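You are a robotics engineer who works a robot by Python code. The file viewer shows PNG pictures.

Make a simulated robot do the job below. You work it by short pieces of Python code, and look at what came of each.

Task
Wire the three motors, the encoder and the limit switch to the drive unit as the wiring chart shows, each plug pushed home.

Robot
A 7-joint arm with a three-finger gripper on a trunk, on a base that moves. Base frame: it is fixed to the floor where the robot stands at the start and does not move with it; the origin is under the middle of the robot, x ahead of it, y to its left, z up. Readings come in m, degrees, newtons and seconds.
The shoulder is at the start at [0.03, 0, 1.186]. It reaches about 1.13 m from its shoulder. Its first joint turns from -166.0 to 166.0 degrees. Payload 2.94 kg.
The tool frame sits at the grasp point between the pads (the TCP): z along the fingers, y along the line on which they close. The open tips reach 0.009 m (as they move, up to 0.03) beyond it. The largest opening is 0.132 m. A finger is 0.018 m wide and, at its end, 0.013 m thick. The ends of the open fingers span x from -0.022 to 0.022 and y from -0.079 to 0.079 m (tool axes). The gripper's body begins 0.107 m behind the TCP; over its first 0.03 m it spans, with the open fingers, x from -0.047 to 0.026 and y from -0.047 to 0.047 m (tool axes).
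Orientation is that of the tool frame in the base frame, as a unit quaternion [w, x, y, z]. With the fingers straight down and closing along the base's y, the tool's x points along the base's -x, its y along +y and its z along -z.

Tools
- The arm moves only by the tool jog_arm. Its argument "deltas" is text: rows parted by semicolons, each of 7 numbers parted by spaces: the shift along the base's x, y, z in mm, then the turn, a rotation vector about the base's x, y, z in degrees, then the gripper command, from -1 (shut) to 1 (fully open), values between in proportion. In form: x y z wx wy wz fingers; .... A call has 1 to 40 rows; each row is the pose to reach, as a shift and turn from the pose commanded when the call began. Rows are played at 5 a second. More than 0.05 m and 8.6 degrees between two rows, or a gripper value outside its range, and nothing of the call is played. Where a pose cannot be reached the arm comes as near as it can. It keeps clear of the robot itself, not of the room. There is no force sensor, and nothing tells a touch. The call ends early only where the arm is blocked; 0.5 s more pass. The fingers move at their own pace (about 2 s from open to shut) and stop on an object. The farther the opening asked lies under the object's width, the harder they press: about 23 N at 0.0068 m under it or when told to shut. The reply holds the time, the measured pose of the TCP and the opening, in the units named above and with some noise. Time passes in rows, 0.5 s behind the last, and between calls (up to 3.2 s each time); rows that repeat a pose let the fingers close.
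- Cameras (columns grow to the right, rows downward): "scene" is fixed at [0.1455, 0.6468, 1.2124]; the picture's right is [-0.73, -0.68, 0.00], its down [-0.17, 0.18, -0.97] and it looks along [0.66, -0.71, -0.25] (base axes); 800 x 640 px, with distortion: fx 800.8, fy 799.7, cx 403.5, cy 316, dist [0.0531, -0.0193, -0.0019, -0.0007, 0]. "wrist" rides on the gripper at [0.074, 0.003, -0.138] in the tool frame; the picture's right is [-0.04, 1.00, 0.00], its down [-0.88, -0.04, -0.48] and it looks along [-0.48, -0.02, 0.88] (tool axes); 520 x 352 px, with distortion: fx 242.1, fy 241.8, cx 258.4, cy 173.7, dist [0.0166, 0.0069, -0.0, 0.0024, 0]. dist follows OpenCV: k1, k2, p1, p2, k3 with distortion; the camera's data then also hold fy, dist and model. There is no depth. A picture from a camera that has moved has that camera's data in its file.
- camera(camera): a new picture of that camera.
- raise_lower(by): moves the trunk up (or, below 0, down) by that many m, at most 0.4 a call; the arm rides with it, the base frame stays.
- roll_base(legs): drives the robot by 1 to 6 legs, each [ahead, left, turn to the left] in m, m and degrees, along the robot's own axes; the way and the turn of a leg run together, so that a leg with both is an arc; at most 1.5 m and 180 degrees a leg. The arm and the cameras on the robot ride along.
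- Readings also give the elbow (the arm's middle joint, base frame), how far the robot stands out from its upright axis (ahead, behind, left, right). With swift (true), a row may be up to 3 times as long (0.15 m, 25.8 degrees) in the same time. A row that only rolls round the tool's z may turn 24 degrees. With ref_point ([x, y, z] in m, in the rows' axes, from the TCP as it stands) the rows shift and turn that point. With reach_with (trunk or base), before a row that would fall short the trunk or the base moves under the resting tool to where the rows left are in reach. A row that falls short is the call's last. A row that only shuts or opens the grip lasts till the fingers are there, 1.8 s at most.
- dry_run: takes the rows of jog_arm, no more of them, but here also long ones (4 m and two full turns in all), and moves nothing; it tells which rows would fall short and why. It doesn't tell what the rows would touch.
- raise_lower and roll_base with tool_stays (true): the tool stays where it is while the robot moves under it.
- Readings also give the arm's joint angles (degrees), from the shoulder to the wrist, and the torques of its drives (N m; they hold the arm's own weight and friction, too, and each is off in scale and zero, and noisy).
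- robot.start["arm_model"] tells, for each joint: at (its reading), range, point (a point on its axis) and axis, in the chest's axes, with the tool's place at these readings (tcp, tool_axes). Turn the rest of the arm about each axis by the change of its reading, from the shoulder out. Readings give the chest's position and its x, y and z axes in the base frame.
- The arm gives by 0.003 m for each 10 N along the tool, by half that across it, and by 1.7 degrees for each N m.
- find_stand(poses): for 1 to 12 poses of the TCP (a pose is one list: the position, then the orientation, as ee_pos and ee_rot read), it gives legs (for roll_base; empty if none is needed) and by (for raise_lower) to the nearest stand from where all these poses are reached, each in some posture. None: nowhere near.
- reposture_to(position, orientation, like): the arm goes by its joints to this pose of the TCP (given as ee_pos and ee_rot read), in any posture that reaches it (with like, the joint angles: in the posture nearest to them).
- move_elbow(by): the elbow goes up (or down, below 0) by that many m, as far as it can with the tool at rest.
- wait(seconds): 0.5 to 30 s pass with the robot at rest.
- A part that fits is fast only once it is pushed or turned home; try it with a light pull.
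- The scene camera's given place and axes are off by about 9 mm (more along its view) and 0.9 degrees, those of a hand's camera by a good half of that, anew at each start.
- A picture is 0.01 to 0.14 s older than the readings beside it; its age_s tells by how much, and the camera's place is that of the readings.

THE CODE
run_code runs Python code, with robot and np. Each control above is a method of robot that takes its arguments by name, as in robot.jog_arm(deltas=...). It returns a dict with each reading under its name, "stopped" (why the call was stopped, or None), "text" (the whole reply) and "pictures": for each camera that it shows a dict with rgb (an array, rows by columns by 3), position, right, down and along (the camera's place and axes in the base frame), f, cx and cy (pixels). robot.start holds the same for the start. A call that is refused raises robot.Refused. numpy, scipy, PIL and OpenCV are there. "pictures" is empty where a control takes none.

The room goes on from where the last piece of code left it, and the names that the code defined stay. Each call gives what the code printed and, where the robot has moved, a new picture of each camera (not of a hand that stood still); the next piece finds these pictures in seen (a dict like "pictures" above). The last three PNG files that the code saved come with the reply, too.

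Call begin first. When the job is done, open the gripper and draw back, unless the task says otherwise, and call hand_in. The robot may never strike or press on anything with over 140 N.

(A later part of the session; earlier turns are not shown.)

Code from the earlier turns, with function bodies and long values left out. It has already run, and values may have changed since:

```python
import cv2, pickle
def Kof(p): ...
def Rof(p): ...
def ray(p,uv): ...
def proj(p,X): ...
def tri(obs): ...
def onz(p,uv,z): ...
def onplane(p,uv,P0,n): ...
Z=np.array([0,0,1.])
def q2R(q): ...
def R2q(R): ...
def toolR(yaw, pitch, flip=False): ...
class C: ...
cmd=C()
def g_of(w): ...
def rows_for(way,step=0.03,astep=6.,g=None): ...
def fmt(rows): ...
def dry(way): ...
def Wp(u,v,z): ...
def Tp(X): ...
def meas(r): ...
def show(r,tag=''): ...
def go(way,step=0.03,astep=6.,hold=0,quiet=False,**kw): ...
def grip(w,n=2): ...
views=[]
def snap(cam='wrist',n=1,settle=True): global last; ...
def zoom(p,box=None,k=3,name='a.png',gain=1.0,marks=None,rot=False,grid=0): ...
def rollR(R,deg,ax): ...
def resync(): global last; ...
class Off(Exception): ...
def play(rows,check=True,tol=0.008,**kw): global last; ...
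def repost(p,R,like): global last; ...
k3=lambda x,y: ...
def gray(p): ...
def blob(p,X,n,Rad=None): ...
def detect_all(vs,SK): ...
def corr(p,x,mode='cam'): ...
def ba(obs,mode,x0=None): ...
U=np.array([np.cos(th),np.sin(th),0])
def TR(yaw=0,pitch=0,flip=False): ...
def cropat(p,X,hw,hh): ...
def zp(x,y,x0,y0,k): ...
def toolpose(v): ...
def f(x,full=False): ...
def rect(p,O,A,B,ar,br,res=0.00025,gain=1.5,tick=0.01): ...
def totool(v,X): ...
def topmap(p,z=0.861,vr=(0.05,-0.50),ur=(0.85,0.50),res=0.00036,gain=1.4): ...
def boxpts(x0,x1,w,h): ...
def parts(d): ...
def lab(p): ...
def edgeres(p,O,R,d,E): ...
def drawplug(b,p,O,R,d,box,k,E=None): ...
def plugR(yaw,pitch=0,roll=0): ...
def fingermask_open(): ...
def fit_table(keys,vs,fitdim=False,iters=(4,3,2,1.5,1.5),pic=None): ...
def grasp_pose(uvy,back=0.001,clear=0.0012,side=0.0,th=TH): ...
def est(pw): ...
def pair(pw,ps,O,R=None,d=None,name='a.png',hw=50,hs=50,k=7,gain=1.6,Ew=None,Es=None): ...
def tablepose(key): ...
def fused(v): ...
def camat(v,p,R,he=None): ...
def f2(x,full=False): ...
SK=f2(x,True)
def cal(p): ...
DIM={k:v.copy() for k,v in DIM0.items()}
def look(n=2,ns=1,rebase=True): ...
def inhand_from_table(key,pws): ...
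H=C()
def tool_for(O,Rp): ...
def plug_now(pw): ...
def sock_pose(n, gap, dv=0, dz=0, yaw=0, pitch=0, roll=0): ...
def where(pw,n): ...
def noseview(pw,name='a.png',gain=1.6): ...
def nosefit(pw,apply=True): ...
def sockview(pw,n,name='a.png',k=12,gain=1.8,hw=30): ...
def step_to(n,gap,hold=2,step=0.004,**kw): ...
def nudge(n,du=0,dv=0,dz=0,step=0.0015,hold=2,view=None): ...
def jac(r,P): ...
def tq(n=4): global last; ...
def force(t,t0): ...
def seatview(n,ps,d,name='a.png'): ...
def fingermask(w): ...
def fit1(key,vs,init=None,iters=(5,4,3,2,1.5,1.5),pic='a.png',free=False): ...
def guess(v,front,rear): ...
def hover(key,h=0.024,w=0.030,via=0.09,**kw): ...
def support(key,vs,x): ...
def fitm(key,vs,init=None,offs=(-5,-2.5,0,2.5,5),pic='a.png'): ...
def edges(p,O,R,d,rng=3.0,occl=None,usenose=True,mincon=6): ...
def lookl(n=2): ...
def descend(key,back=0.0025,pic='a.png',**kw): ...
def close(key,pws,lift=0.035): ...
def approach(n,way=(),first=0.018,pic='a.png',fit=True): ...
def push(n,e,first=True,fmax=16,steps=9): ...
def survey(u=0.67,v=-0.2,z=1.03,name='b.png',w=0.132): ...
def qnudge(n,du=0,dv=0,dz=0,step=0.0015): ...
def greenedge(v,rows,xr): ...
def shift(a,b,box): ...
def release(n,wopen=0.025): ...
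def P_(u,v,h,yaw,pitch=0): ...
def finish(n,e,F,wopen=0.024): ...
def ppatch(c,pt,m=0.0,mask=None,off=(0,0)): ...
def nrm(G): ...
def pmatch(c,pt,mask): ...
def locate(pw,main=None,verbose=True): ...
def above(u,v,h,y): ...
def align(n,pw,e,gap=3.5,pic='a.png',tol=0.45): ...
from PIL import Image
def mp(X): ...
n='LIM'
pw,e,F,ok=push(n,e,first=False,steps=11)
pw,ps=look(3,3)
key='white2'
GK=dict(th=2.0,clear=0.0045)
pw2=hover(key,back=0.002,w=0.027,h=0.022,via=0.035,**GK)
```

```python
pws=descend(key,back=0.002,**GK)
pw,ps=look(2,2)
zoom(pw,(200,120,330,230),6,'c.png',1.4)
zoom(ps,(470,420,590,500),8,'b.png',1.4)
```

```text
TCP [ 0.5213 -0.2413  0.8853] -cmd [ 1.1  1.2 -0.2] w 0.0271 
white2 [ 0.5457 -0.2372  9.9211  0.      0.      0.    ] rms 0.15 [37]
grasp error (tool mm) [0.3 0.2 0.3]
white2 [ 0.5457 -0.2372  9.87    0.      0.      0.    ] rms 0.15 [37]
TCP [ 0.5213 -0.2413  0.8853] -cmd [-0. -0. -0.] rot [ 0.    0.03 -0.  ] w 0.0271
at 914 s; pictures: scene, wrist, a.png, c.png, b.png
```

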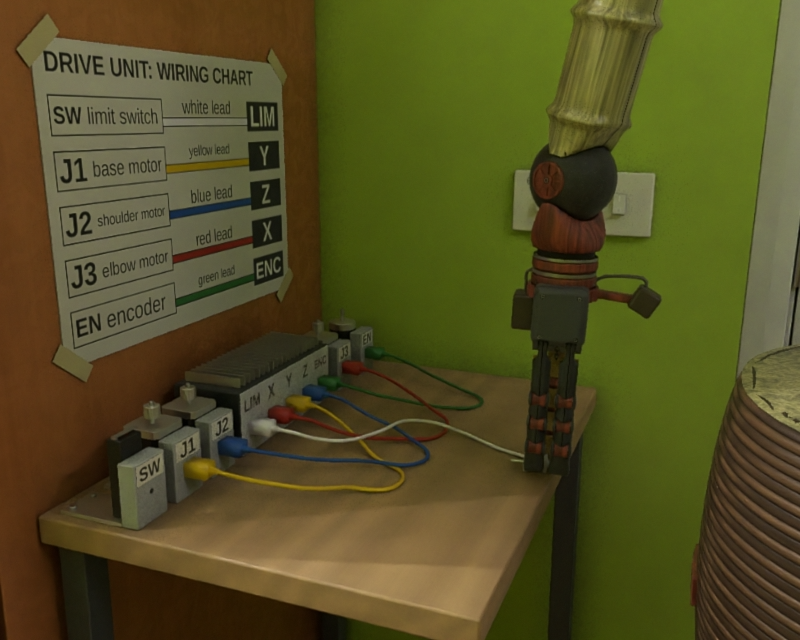

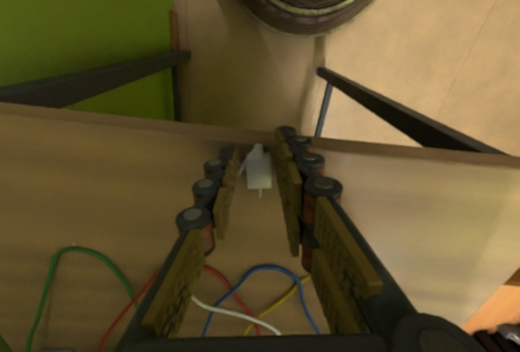

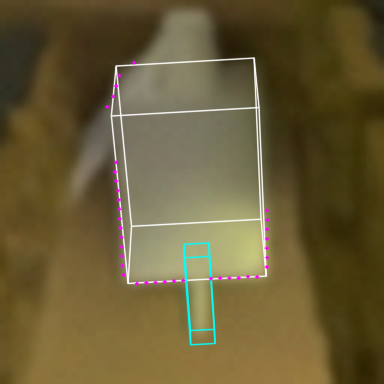

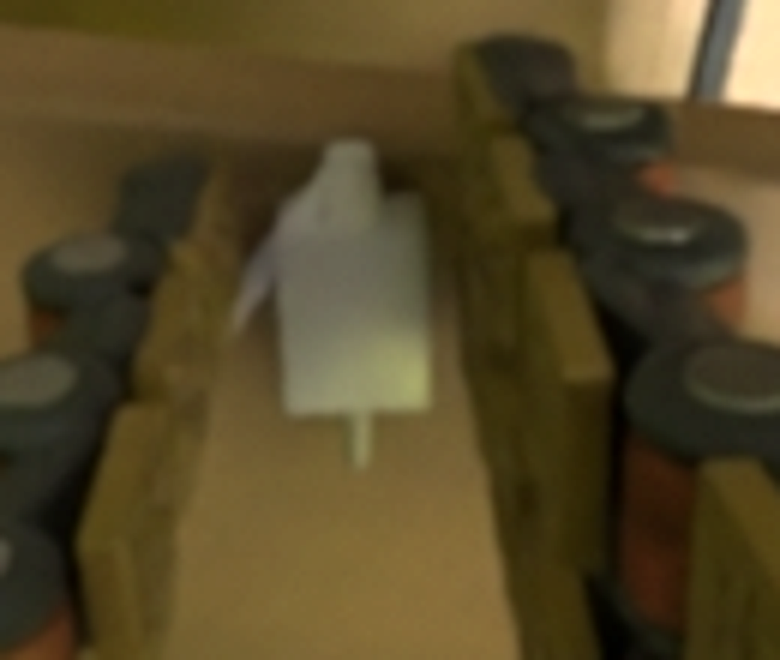

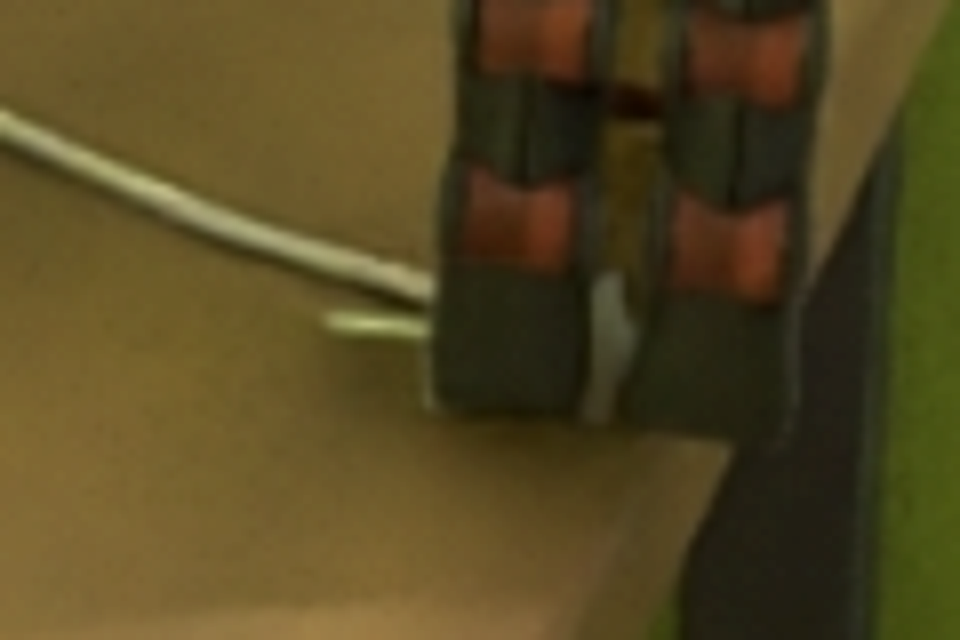

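```python
close(key,pws,lift=0)
pw,ps=look(2,2)
zoom(pw,(200,120,330,230),6,'c.png',1.6)
zoom(ps,(470,420,590,500),8,'b.png',1.4)
noseview(pw,'a.png')
```

```text
grip t 916.1 T [ 0.5219 -0.2411  0.8868] err mm [0.6 0.2 1.5] rot err [-0.06  0.05 -0.03] w 0.0179 q [19.2, 0.1, 47.3, 119.1, 5.2, 11.8, -34.2] stop None
TCP [ 0.5211 -0.2409  0.8856] -cmd [-0.2  0.4  0.3] w 0.0179 
[[-23.7102   0.1697  28.1679]
 [-23.9195  -0.2403  28.4455]]
in hand [-23.8148  -0.4     28.3067] pitch 1.9759105604951124
TCP [ 0.5211 -0.2409  0.8856] -cmd [ 0. -0.  0.] rot [-0. -0.  0.] w 0.0179
at 917 s; pictures: scene, wrist, c.png, b.png, a.png
```

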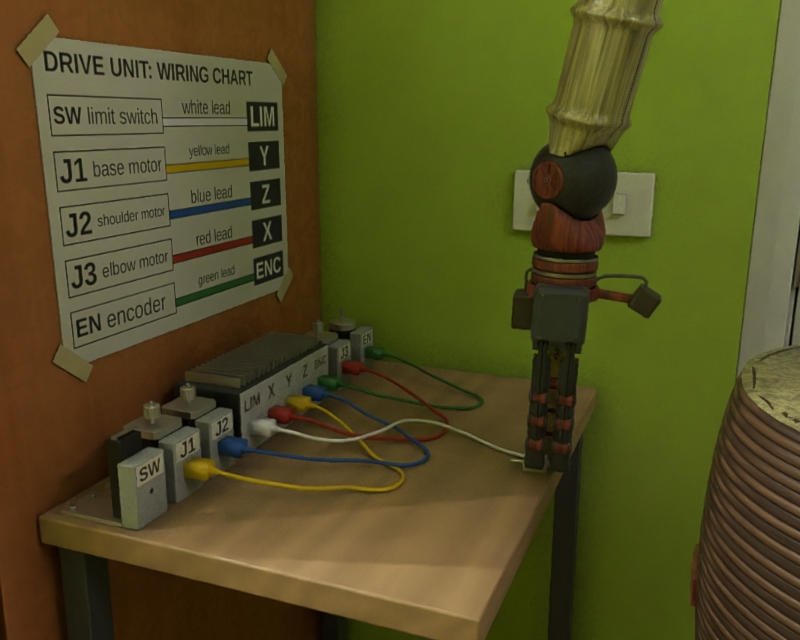

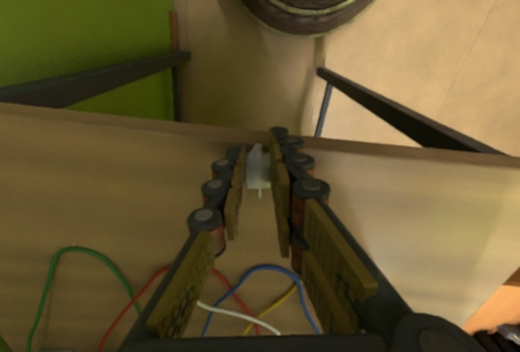

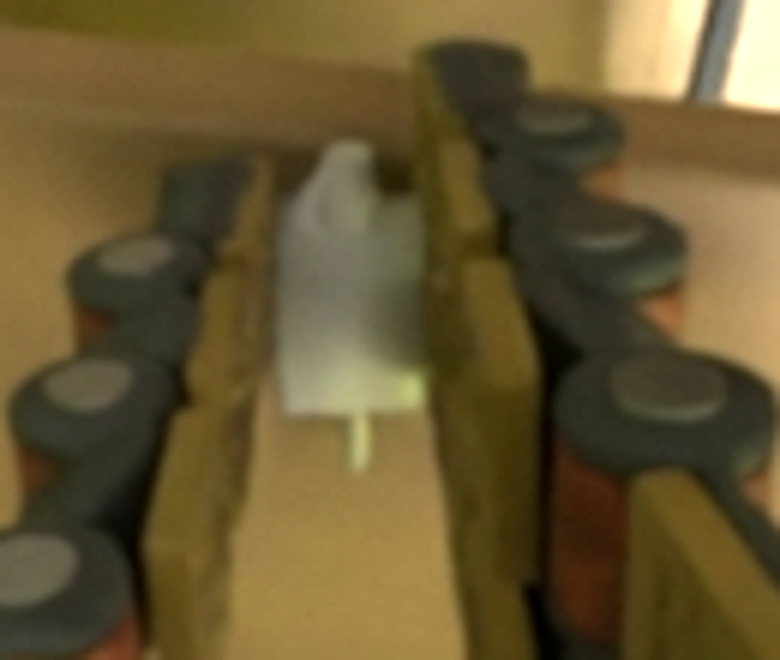

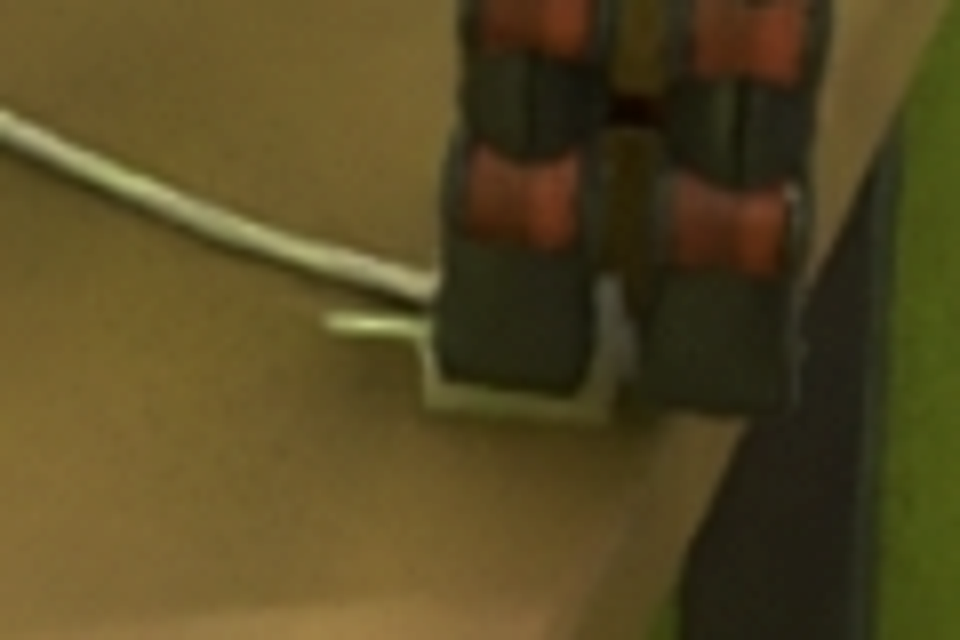

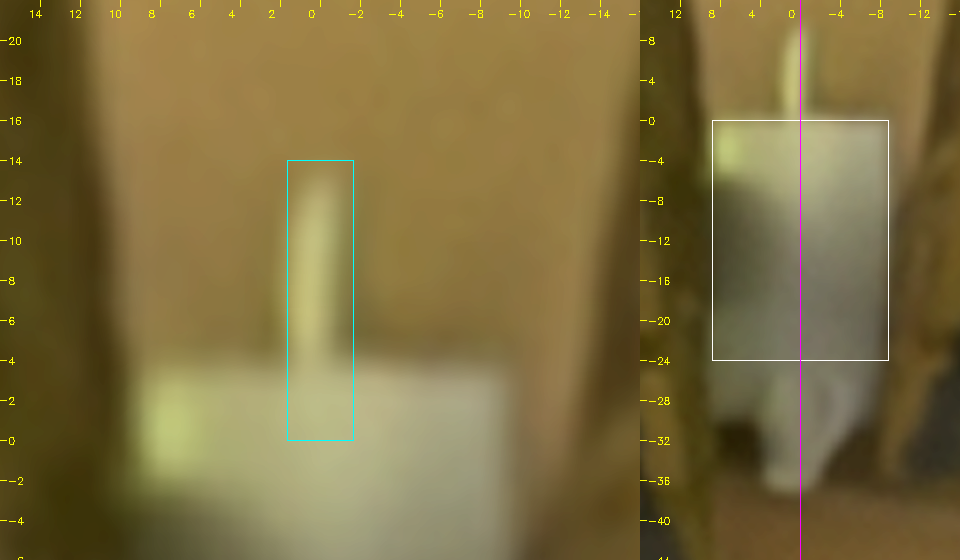

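```python
go([(cmd.p+Z*0.03,cmd.R,None,0.008),P_(0.56,-0.21,0.09,20),P_(0.59,-0.10,0.10,35),P_(0.66,-0.01,0.08,20),P_(0.73,0.001,0.06,0)],step=0.02,hold=2)
pw,ps=look(3,2)
noseview(pw,'a.png')
```

```text
t 922.6 T [ 0.705  -0.0006  0.946 ] err mm [-0.2 -2.   0.5] rot err [ 0.3  -0.07  0.11] w 0.0179 q [-15.4, 13.2, 35.0, 98.3, -0.4, 31.2, 14.9] stop None
TCP [0.7042 0.0008 0.9454] -cmd [-1.  -0.6 -0.1] rot [ 0.26 -0.09  0.07] w 0.0179
at 923 s; pictures: scene, wrist, a.png
```

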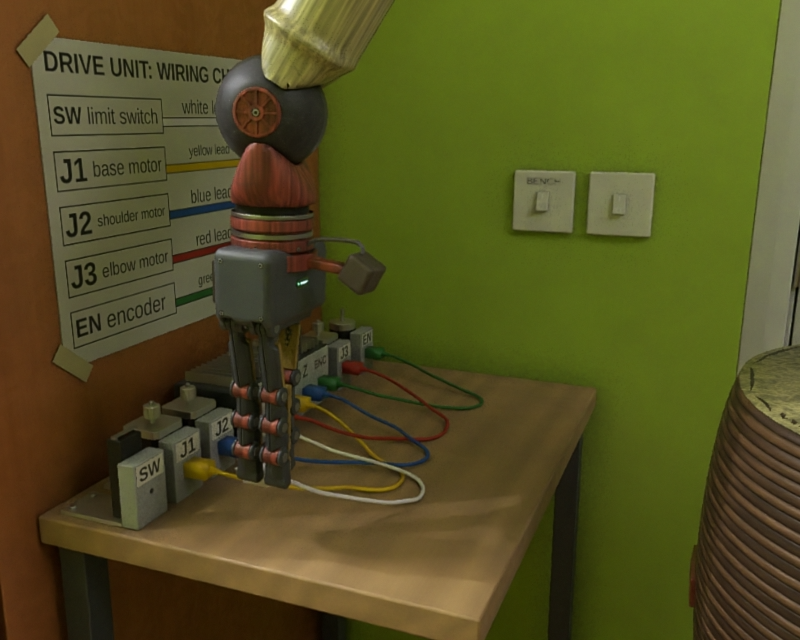

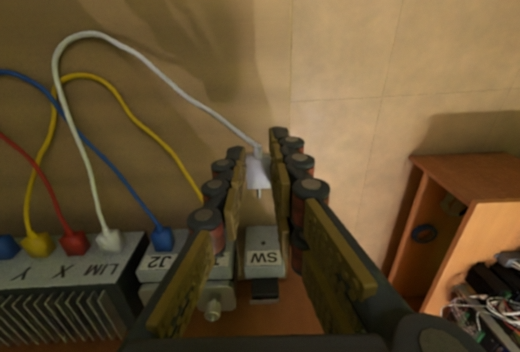

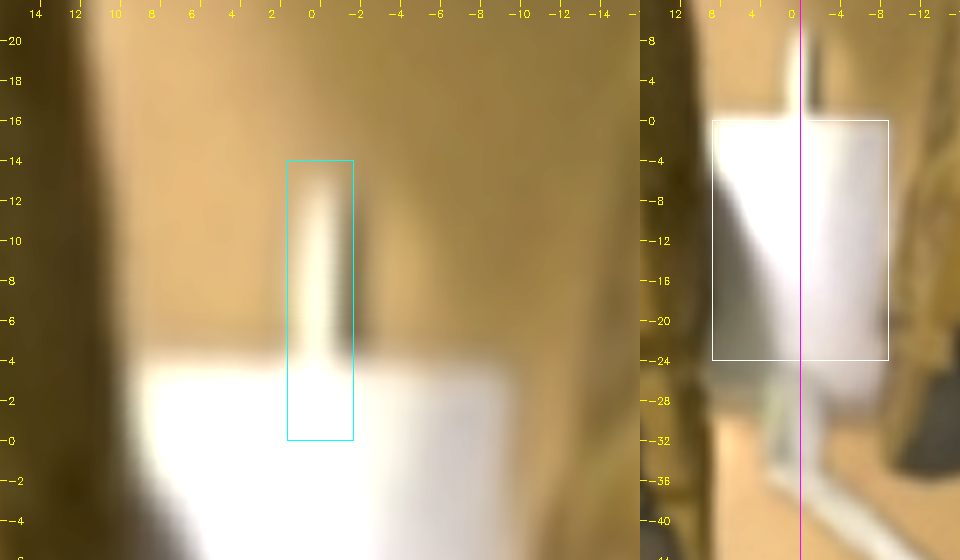

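```python
H.O=H.O+H.R@np.array([0,-0.00025,0])
n='SW'
pw,e=approach(n,[P_(0.775,0.001,0.045,0)],fit=False)
_,ps=look(1,3)
c=np.round(proj(ps,SK[n])[0]).astype(int)
bx=(c[0]-30,c[1]-30,c[0]+40,c[1]+30)
b=zoom(ps,bx,10,None,1.5);b0=b.copy();drawplug(b,ps,*plug_now(pw),H.d,bx,10)
Image.fromarray(np.hstack([b0,b])).save('c.png')
```

```text
locate SW(-0.1,-0.0) lim(-0.4,0.2) lim(-0.2,0.0) lim(0.1,-0.1) j2(0.3,-0.0) j2(0.3,0.0) j2(0.1,0.1) sw(-0.1,-0.0) shift [-0.03 -0.69  0.08]
nose tip - SW: du -17.72 dv -0.04 dz 0.02 mm; yaw 0.09 pitch -0.00 roll -0.21
locate SW(-0.1,0.0) lim(-0.1,-0.1) lim(-0.1,-0.1) j2(0.1,0.0) j2(0.2,0.0) j2(0.1,0.0) sw(-0.1,0.0) shift [-0.39 -1.17 -0.32]
nose tip - SW: du -9.67 dv 0.56 dz 0.12 mm; yaw 0.14 pitch 0.09 roll -0.21
locate lim(-0.1,-0.1) lim(-0.1,-0.1) j2(0.2,-0.0) j2(0.1,0.0) j2(0.0,0.1) sw(0.0,-0.1) shift [-0.37  0.64 -0.56]
lag [-0.77  0.36 -0.02] torques [0.3, -29.39, -24.32, -10.52, 0.03, -0.2, 0.24]
nose tip - SW: du -2.70 dv -0.19 dz 0.49 mm; yaw 0.04 pitch 0.02 roll -0.28
TCP [0.7913 0.0009 0.9086] -cmd [ 0.4 -0.7  0.6] rot [-0.01  0.    0.  ] w 0.0179
at 929 s; pictures: scene, wrist, b.png, a.png, c.png
```

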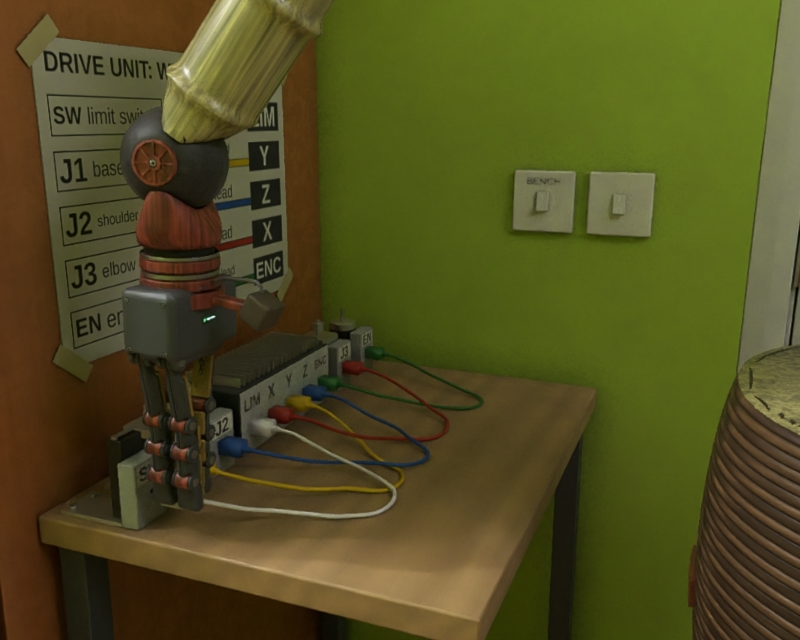

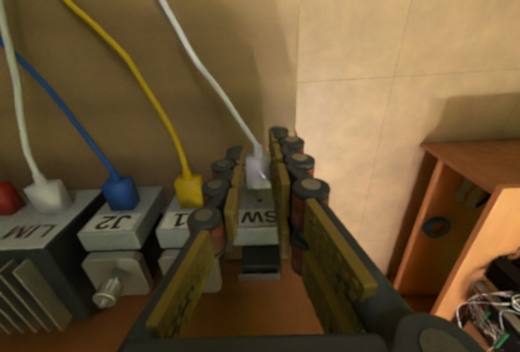

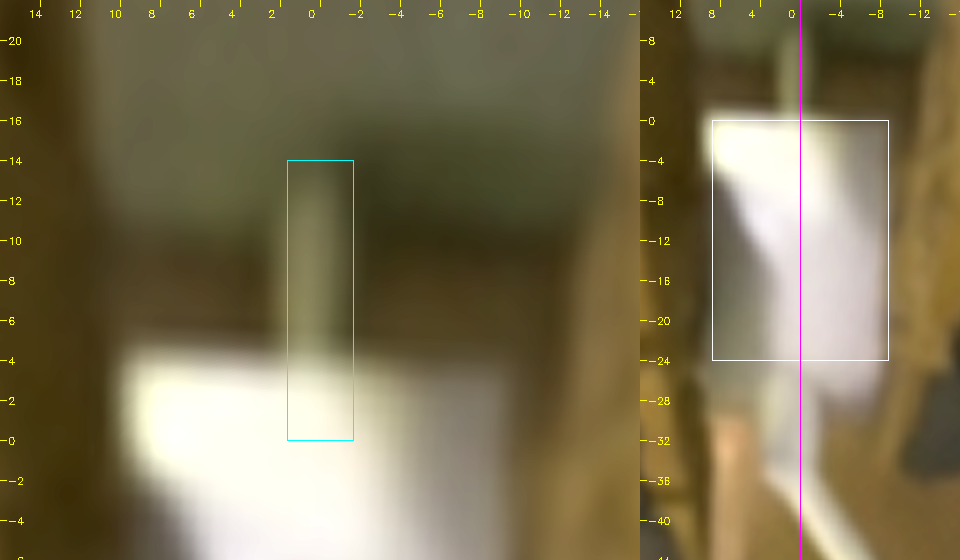

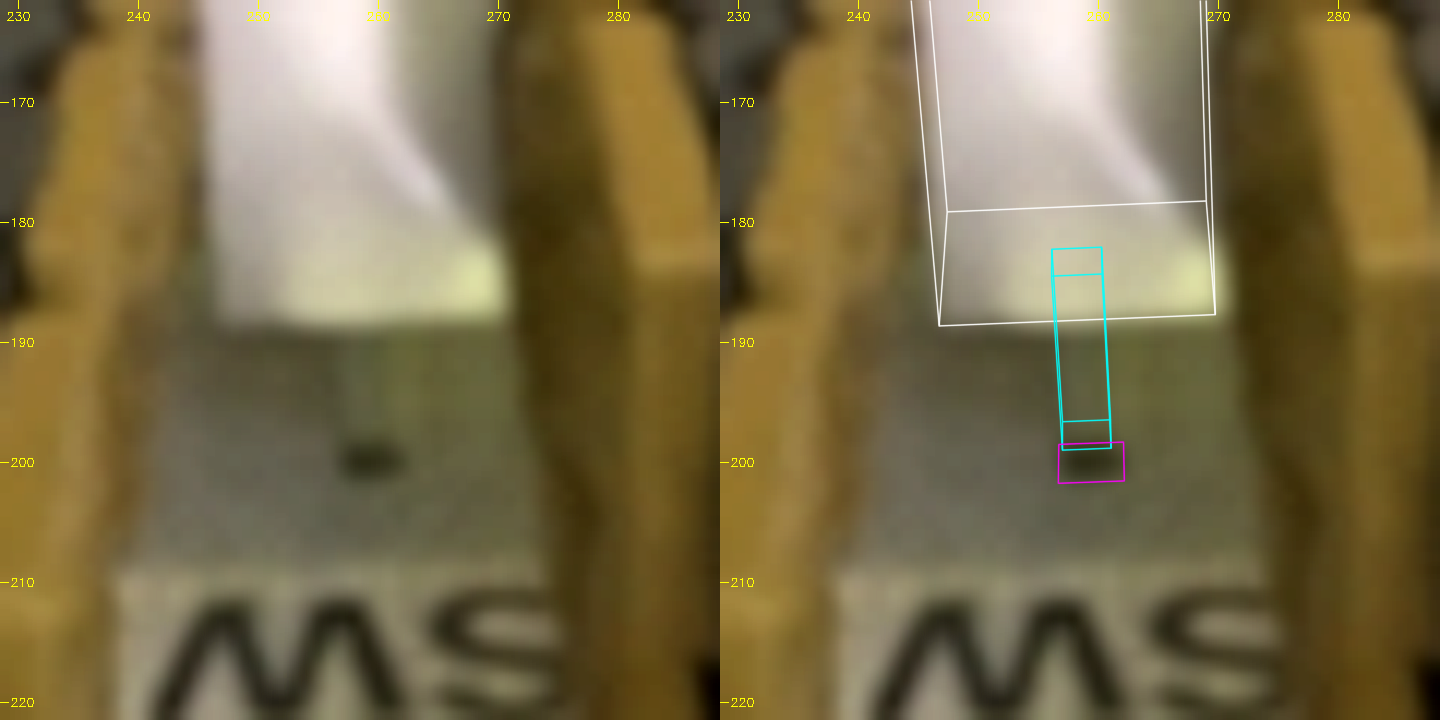

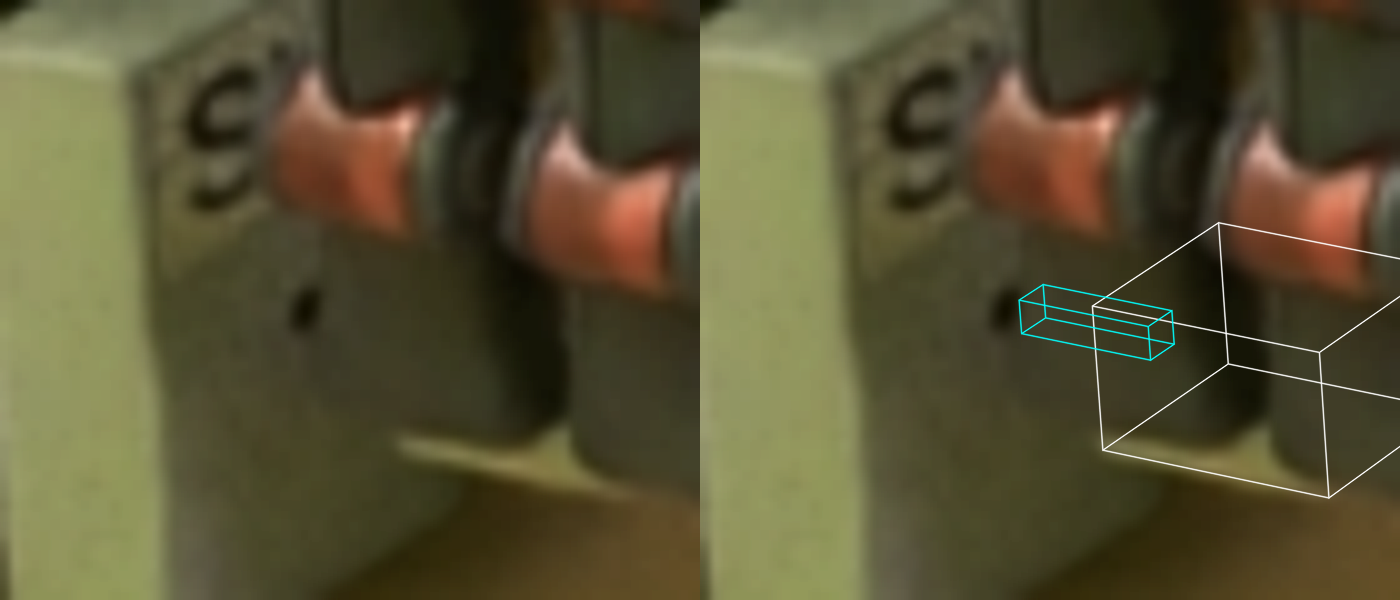

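```python
H.T0=tq(3)
pw,e,F=qnudge(n,1.8,0,0)
pw,e,F=qnudge(n,1.8,float(np.clip(-0.2-e[1],-0.5,0.5))*0.6,float(np.clip(0.4-e[2],-0.5,0.5))*0.6)
for du in (2.0,2.0):
    if -F[0]>5: break
    pw,e,F=qnudge(n,du,0,0)
sockview(pw,n,gain=2.0)
```

```text
move   1.8  0.0  0.0 | depth -1.38 dv -0.08 dz 0.80 | F [-0.   0.  -0.2] j2 lim sw 
move   1.8 -0.1 -0.2 | depth -0.04 dv -0.17 dz -0.16 | F [-0.1 -0.2 -0.1] SW j2 lim sw 
move   2.0  0.0  0.0 | depth 2.02 dv 0.18 dz 0.34 | F [-0.4  0.9  0.6] j2 lim sw 
move   2.0  0.0  0.0 | depth 3.34 dv 0.23 dz 0.41 | F [-2.2  0.4 -0.5] j2 lim sw
at 940 s; pictures: scene, wrist, a.png
```

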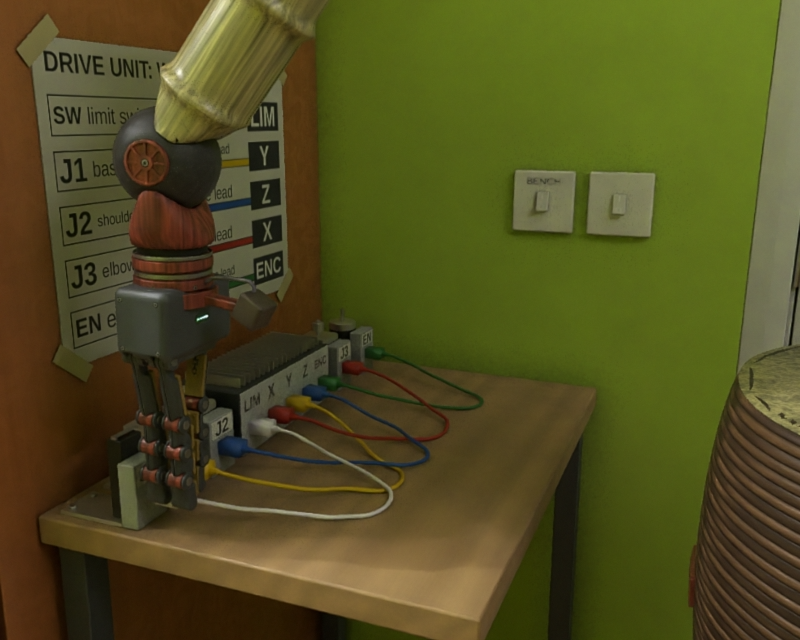

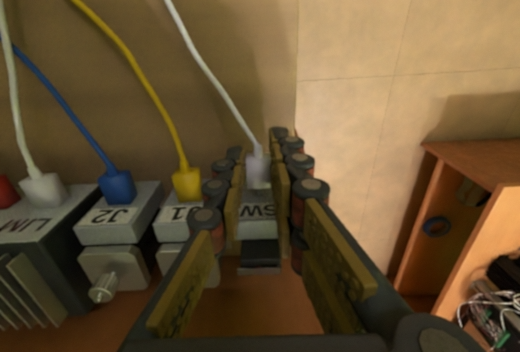

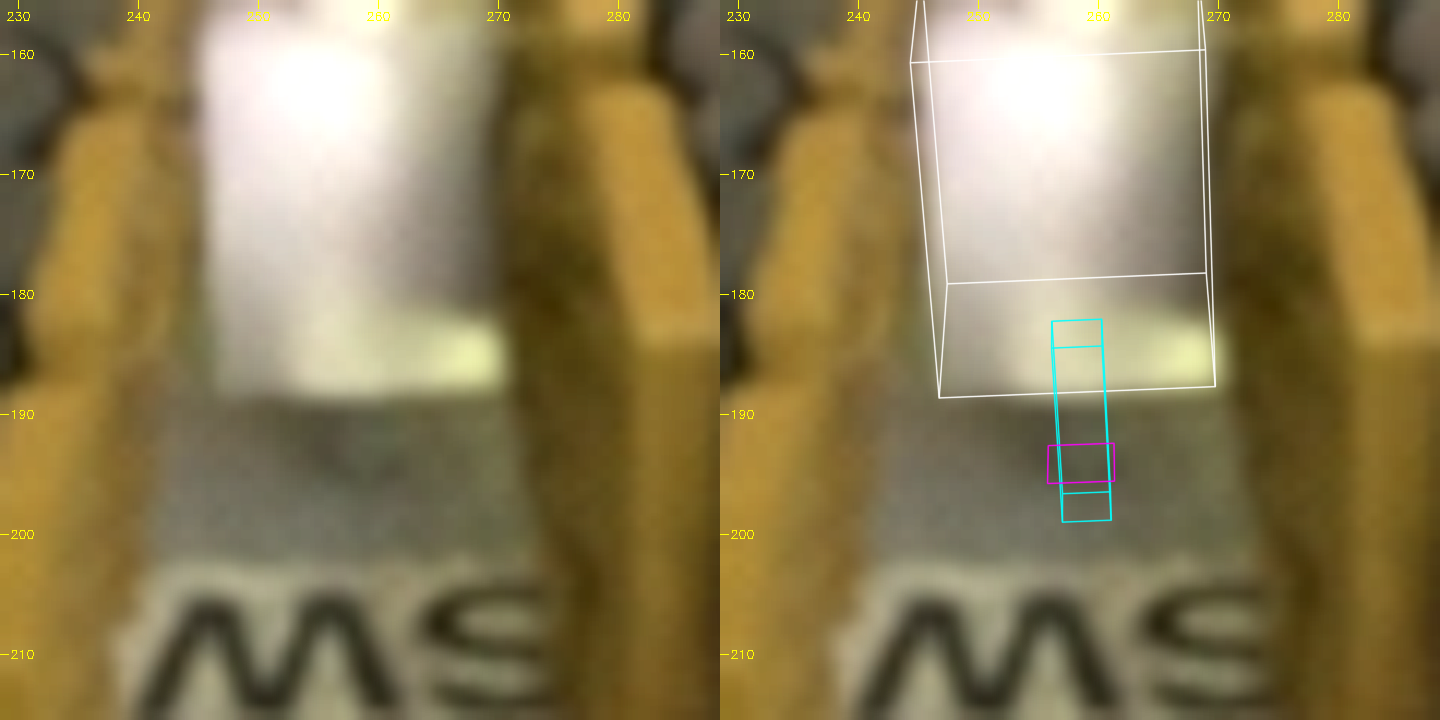

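```python
pw,e,F,ok=push(n,e,first=False,steps=12)
sockview(pw,n,gain=2.0)
```

```text
move   2.5  0.0  0.0 | depth 7.27 dv 0.03 dz 0.22 | F [-3.5  1.1 -0.1] j2 lim sw 
move   2.5  0.0  0.0 | depth 8.01 dv 0.13 dz 0.30 | F [-5.5  1.   1.1] j2 lim sw 
move   2.5  0.0  0.0 | depth 9.15 dv 0.21 dz 0.39 | F [-8.7  1.4  2.5] j1 j2 lim sw 
move   2.5  0.0  0.0 | depth 12.38 dv -0.01 dz 0.20 | F [-7.6  0.7  2.2] j1 j2 lim sw 
move   2.5  0.0  0.0 | depth 13.46 dv 0.37 dz 0.50 | F [-9.4  0.9  2.4] j1 j2 lim 
move   2.5  0.0  0.0 | depth 13.76 dv -0.02 dz -0.13 | F [-15.5   1.9   4.1] j1 j2 lim 
move   2.5  0.5  0.0 | depth 14.11 dv -0.36 dz -0.73 | F [-19.3   1.    5.7] j1 j2 lim 
home
at 957 s; pictures: scene, wrist, a.png
```

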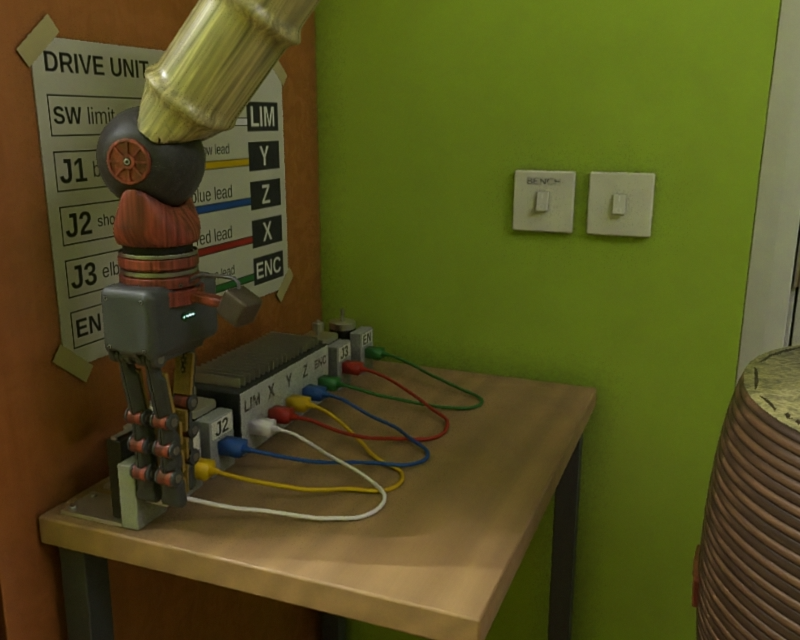

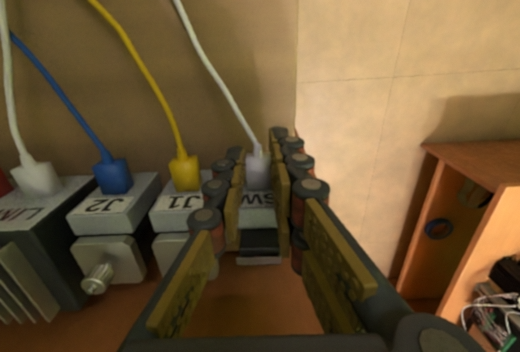

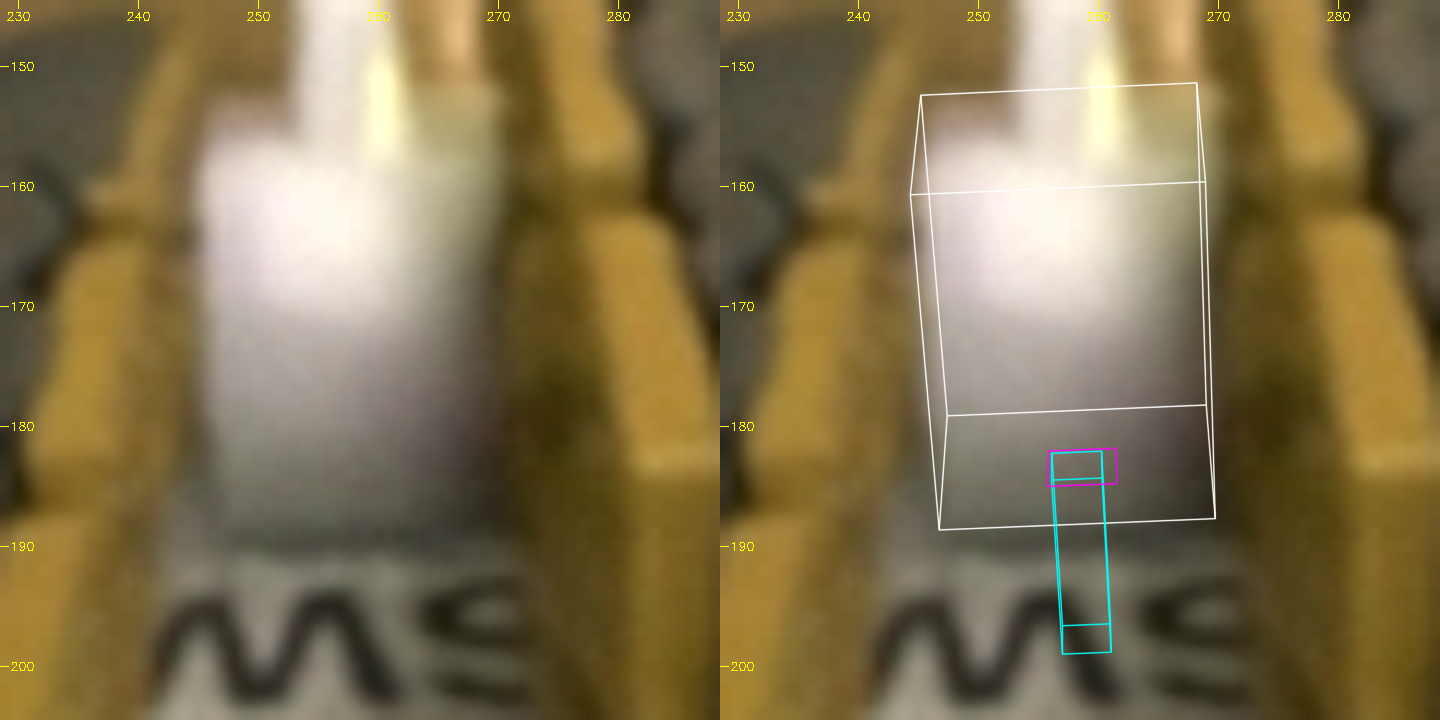

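```python
print(finish(n,e,F))
pw,ps=look(2,4)
seatview(n,ps,H.d)
```

```text
move  -8.6  0.0  0.0 | depth 13.65 dv 0.00 dz -0.21 | F [ 1.8 -1.3 -2.7] j1 j2 lim 
move  -0.7 -0.3 -0.2 | depth 13.82 dv -0.13 dz -0.41 | F [ 3.8 -0.9 -3.3] j1 j2 lim 
pull test: face moved [0.0585 0.0953] px at 3.8 N
move   6.1  0.0  0.0 | depth 14.05 dv -0.28 dz -0.70 | F [-11.2   0.6   2.7] j1 j2 lim 
move  -4.3  0.0  0.0 | depth 13.68 dv -0.11 dz -0.24 | F [-2.2  1.5 -1.6] j1 j2 lim 
grip t 968.2 T [0.8099 0.0009 0.9082] err mm [ 2.5 -0.5  0.7] rot err [-0.1   0.08  0.01] w 0.0242 q [-13.1, 28.4, 31.0, 81.9, -0.6, 36.8, 12.8] stop None
True
TCP [0.7685 0.0022 0.9778] -cmd [1.1 0.8 0.3] rot [-0.09  0.14 -0.2 ] w 0.0242
at 971 s; pictures: scene, wrist, a.png
```

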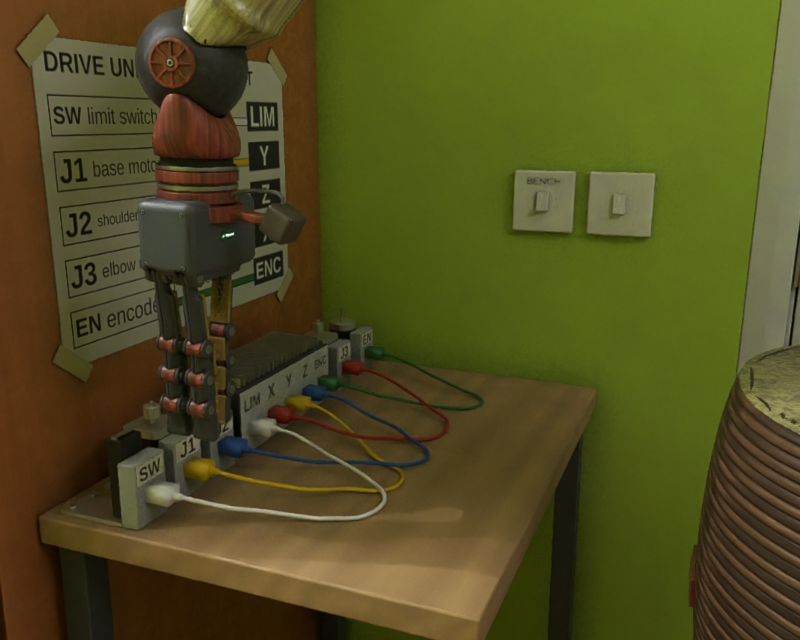

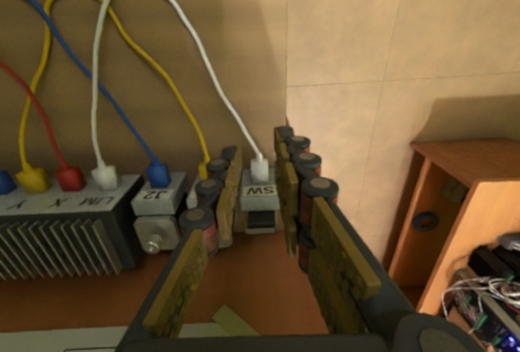

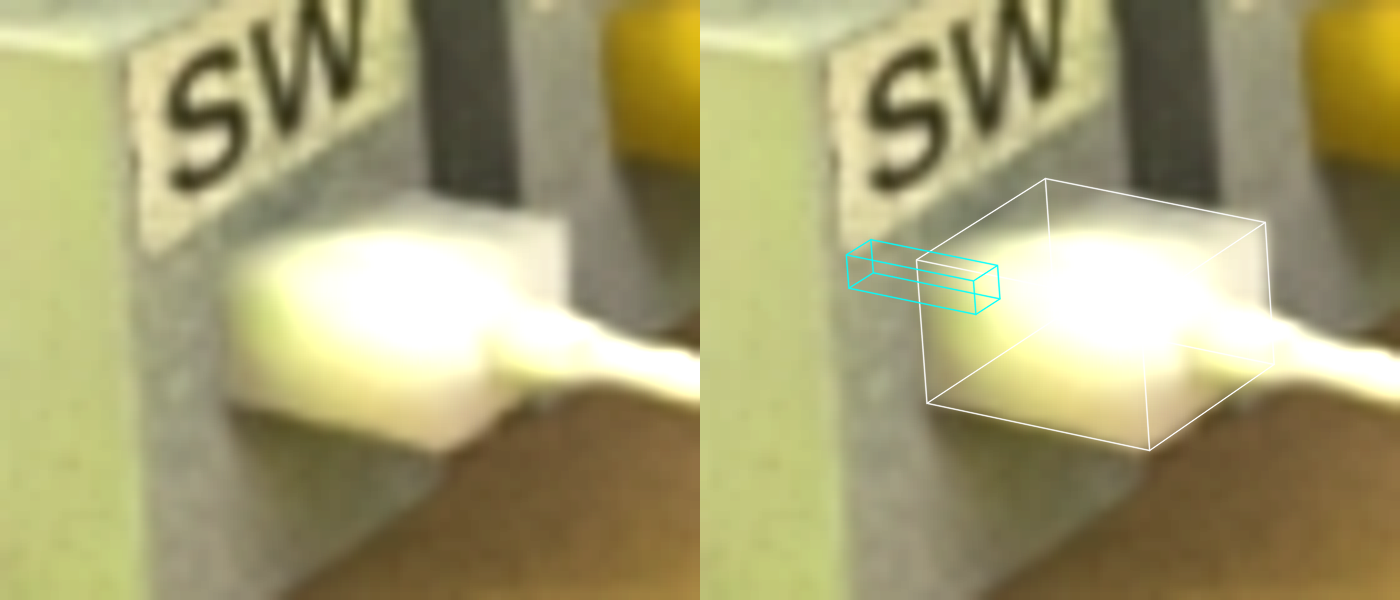

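```python
go([(Wp(0.70,-0.03,1.04),TR(0,0)),(Wp(0.62,-0.22,1.08),TR(0,-4),g_of(0.132))],hold=6)
pw,ps=look(3,6)
kinds=dict(SW='jack',J1='usb',J2='usb',LIM='jack',X='usb',Y='usb',Z='usb',ENC='rj',J3='usb',EN='rj')
T=[]
for n_,k_ in kinds.items():
    c=np.round(proj(ps,SK[n_]-U*0.012)[0]).astype(int);bx=(c[0]-27,c[1]-27,c[0]+27,c[1]+21)
    b=zoom(ps,bx,6,None,1.4);d=DIM[k_].copy();d[3]=1e-4
    drawplug(b,ps,SK[n_],plugR(0),d,bx,6)
    cv2.putText(b,n_,(4,22),cv2.FONT_HERSHEY_SIMPLEX,0.7,(255,0,255),2);T.append(b)
Image.fromarray(np.vstack([np.hstack(T[:5]),np.hstack(T[5:])])).save('a.png')
zoom(ps,(20,20,420,540),2,'b.png',1.3)
zoom(pw,(0,0,520,352),3,'c.png',1.3)
```

```text
t 974.2 T [ 0.6214 -0.2218  1.0816] err mm [ 1.4 -1.8  1.6] rot err [ 0.04 -0.16  0.12] w 0.1315 q [11.1, -3.7, 29.4, 108.5, -0.8, 49.3, -11.4] stop None
TCP [ 0.6204 -0.2212  1.0804] -cmd [ 0.4 -1.2  0.4] rot [ 0.13 -0.14  0.17] w 0.1315
at 975 s; pictures: scene, wrist, a.png, b.png, c.png
```

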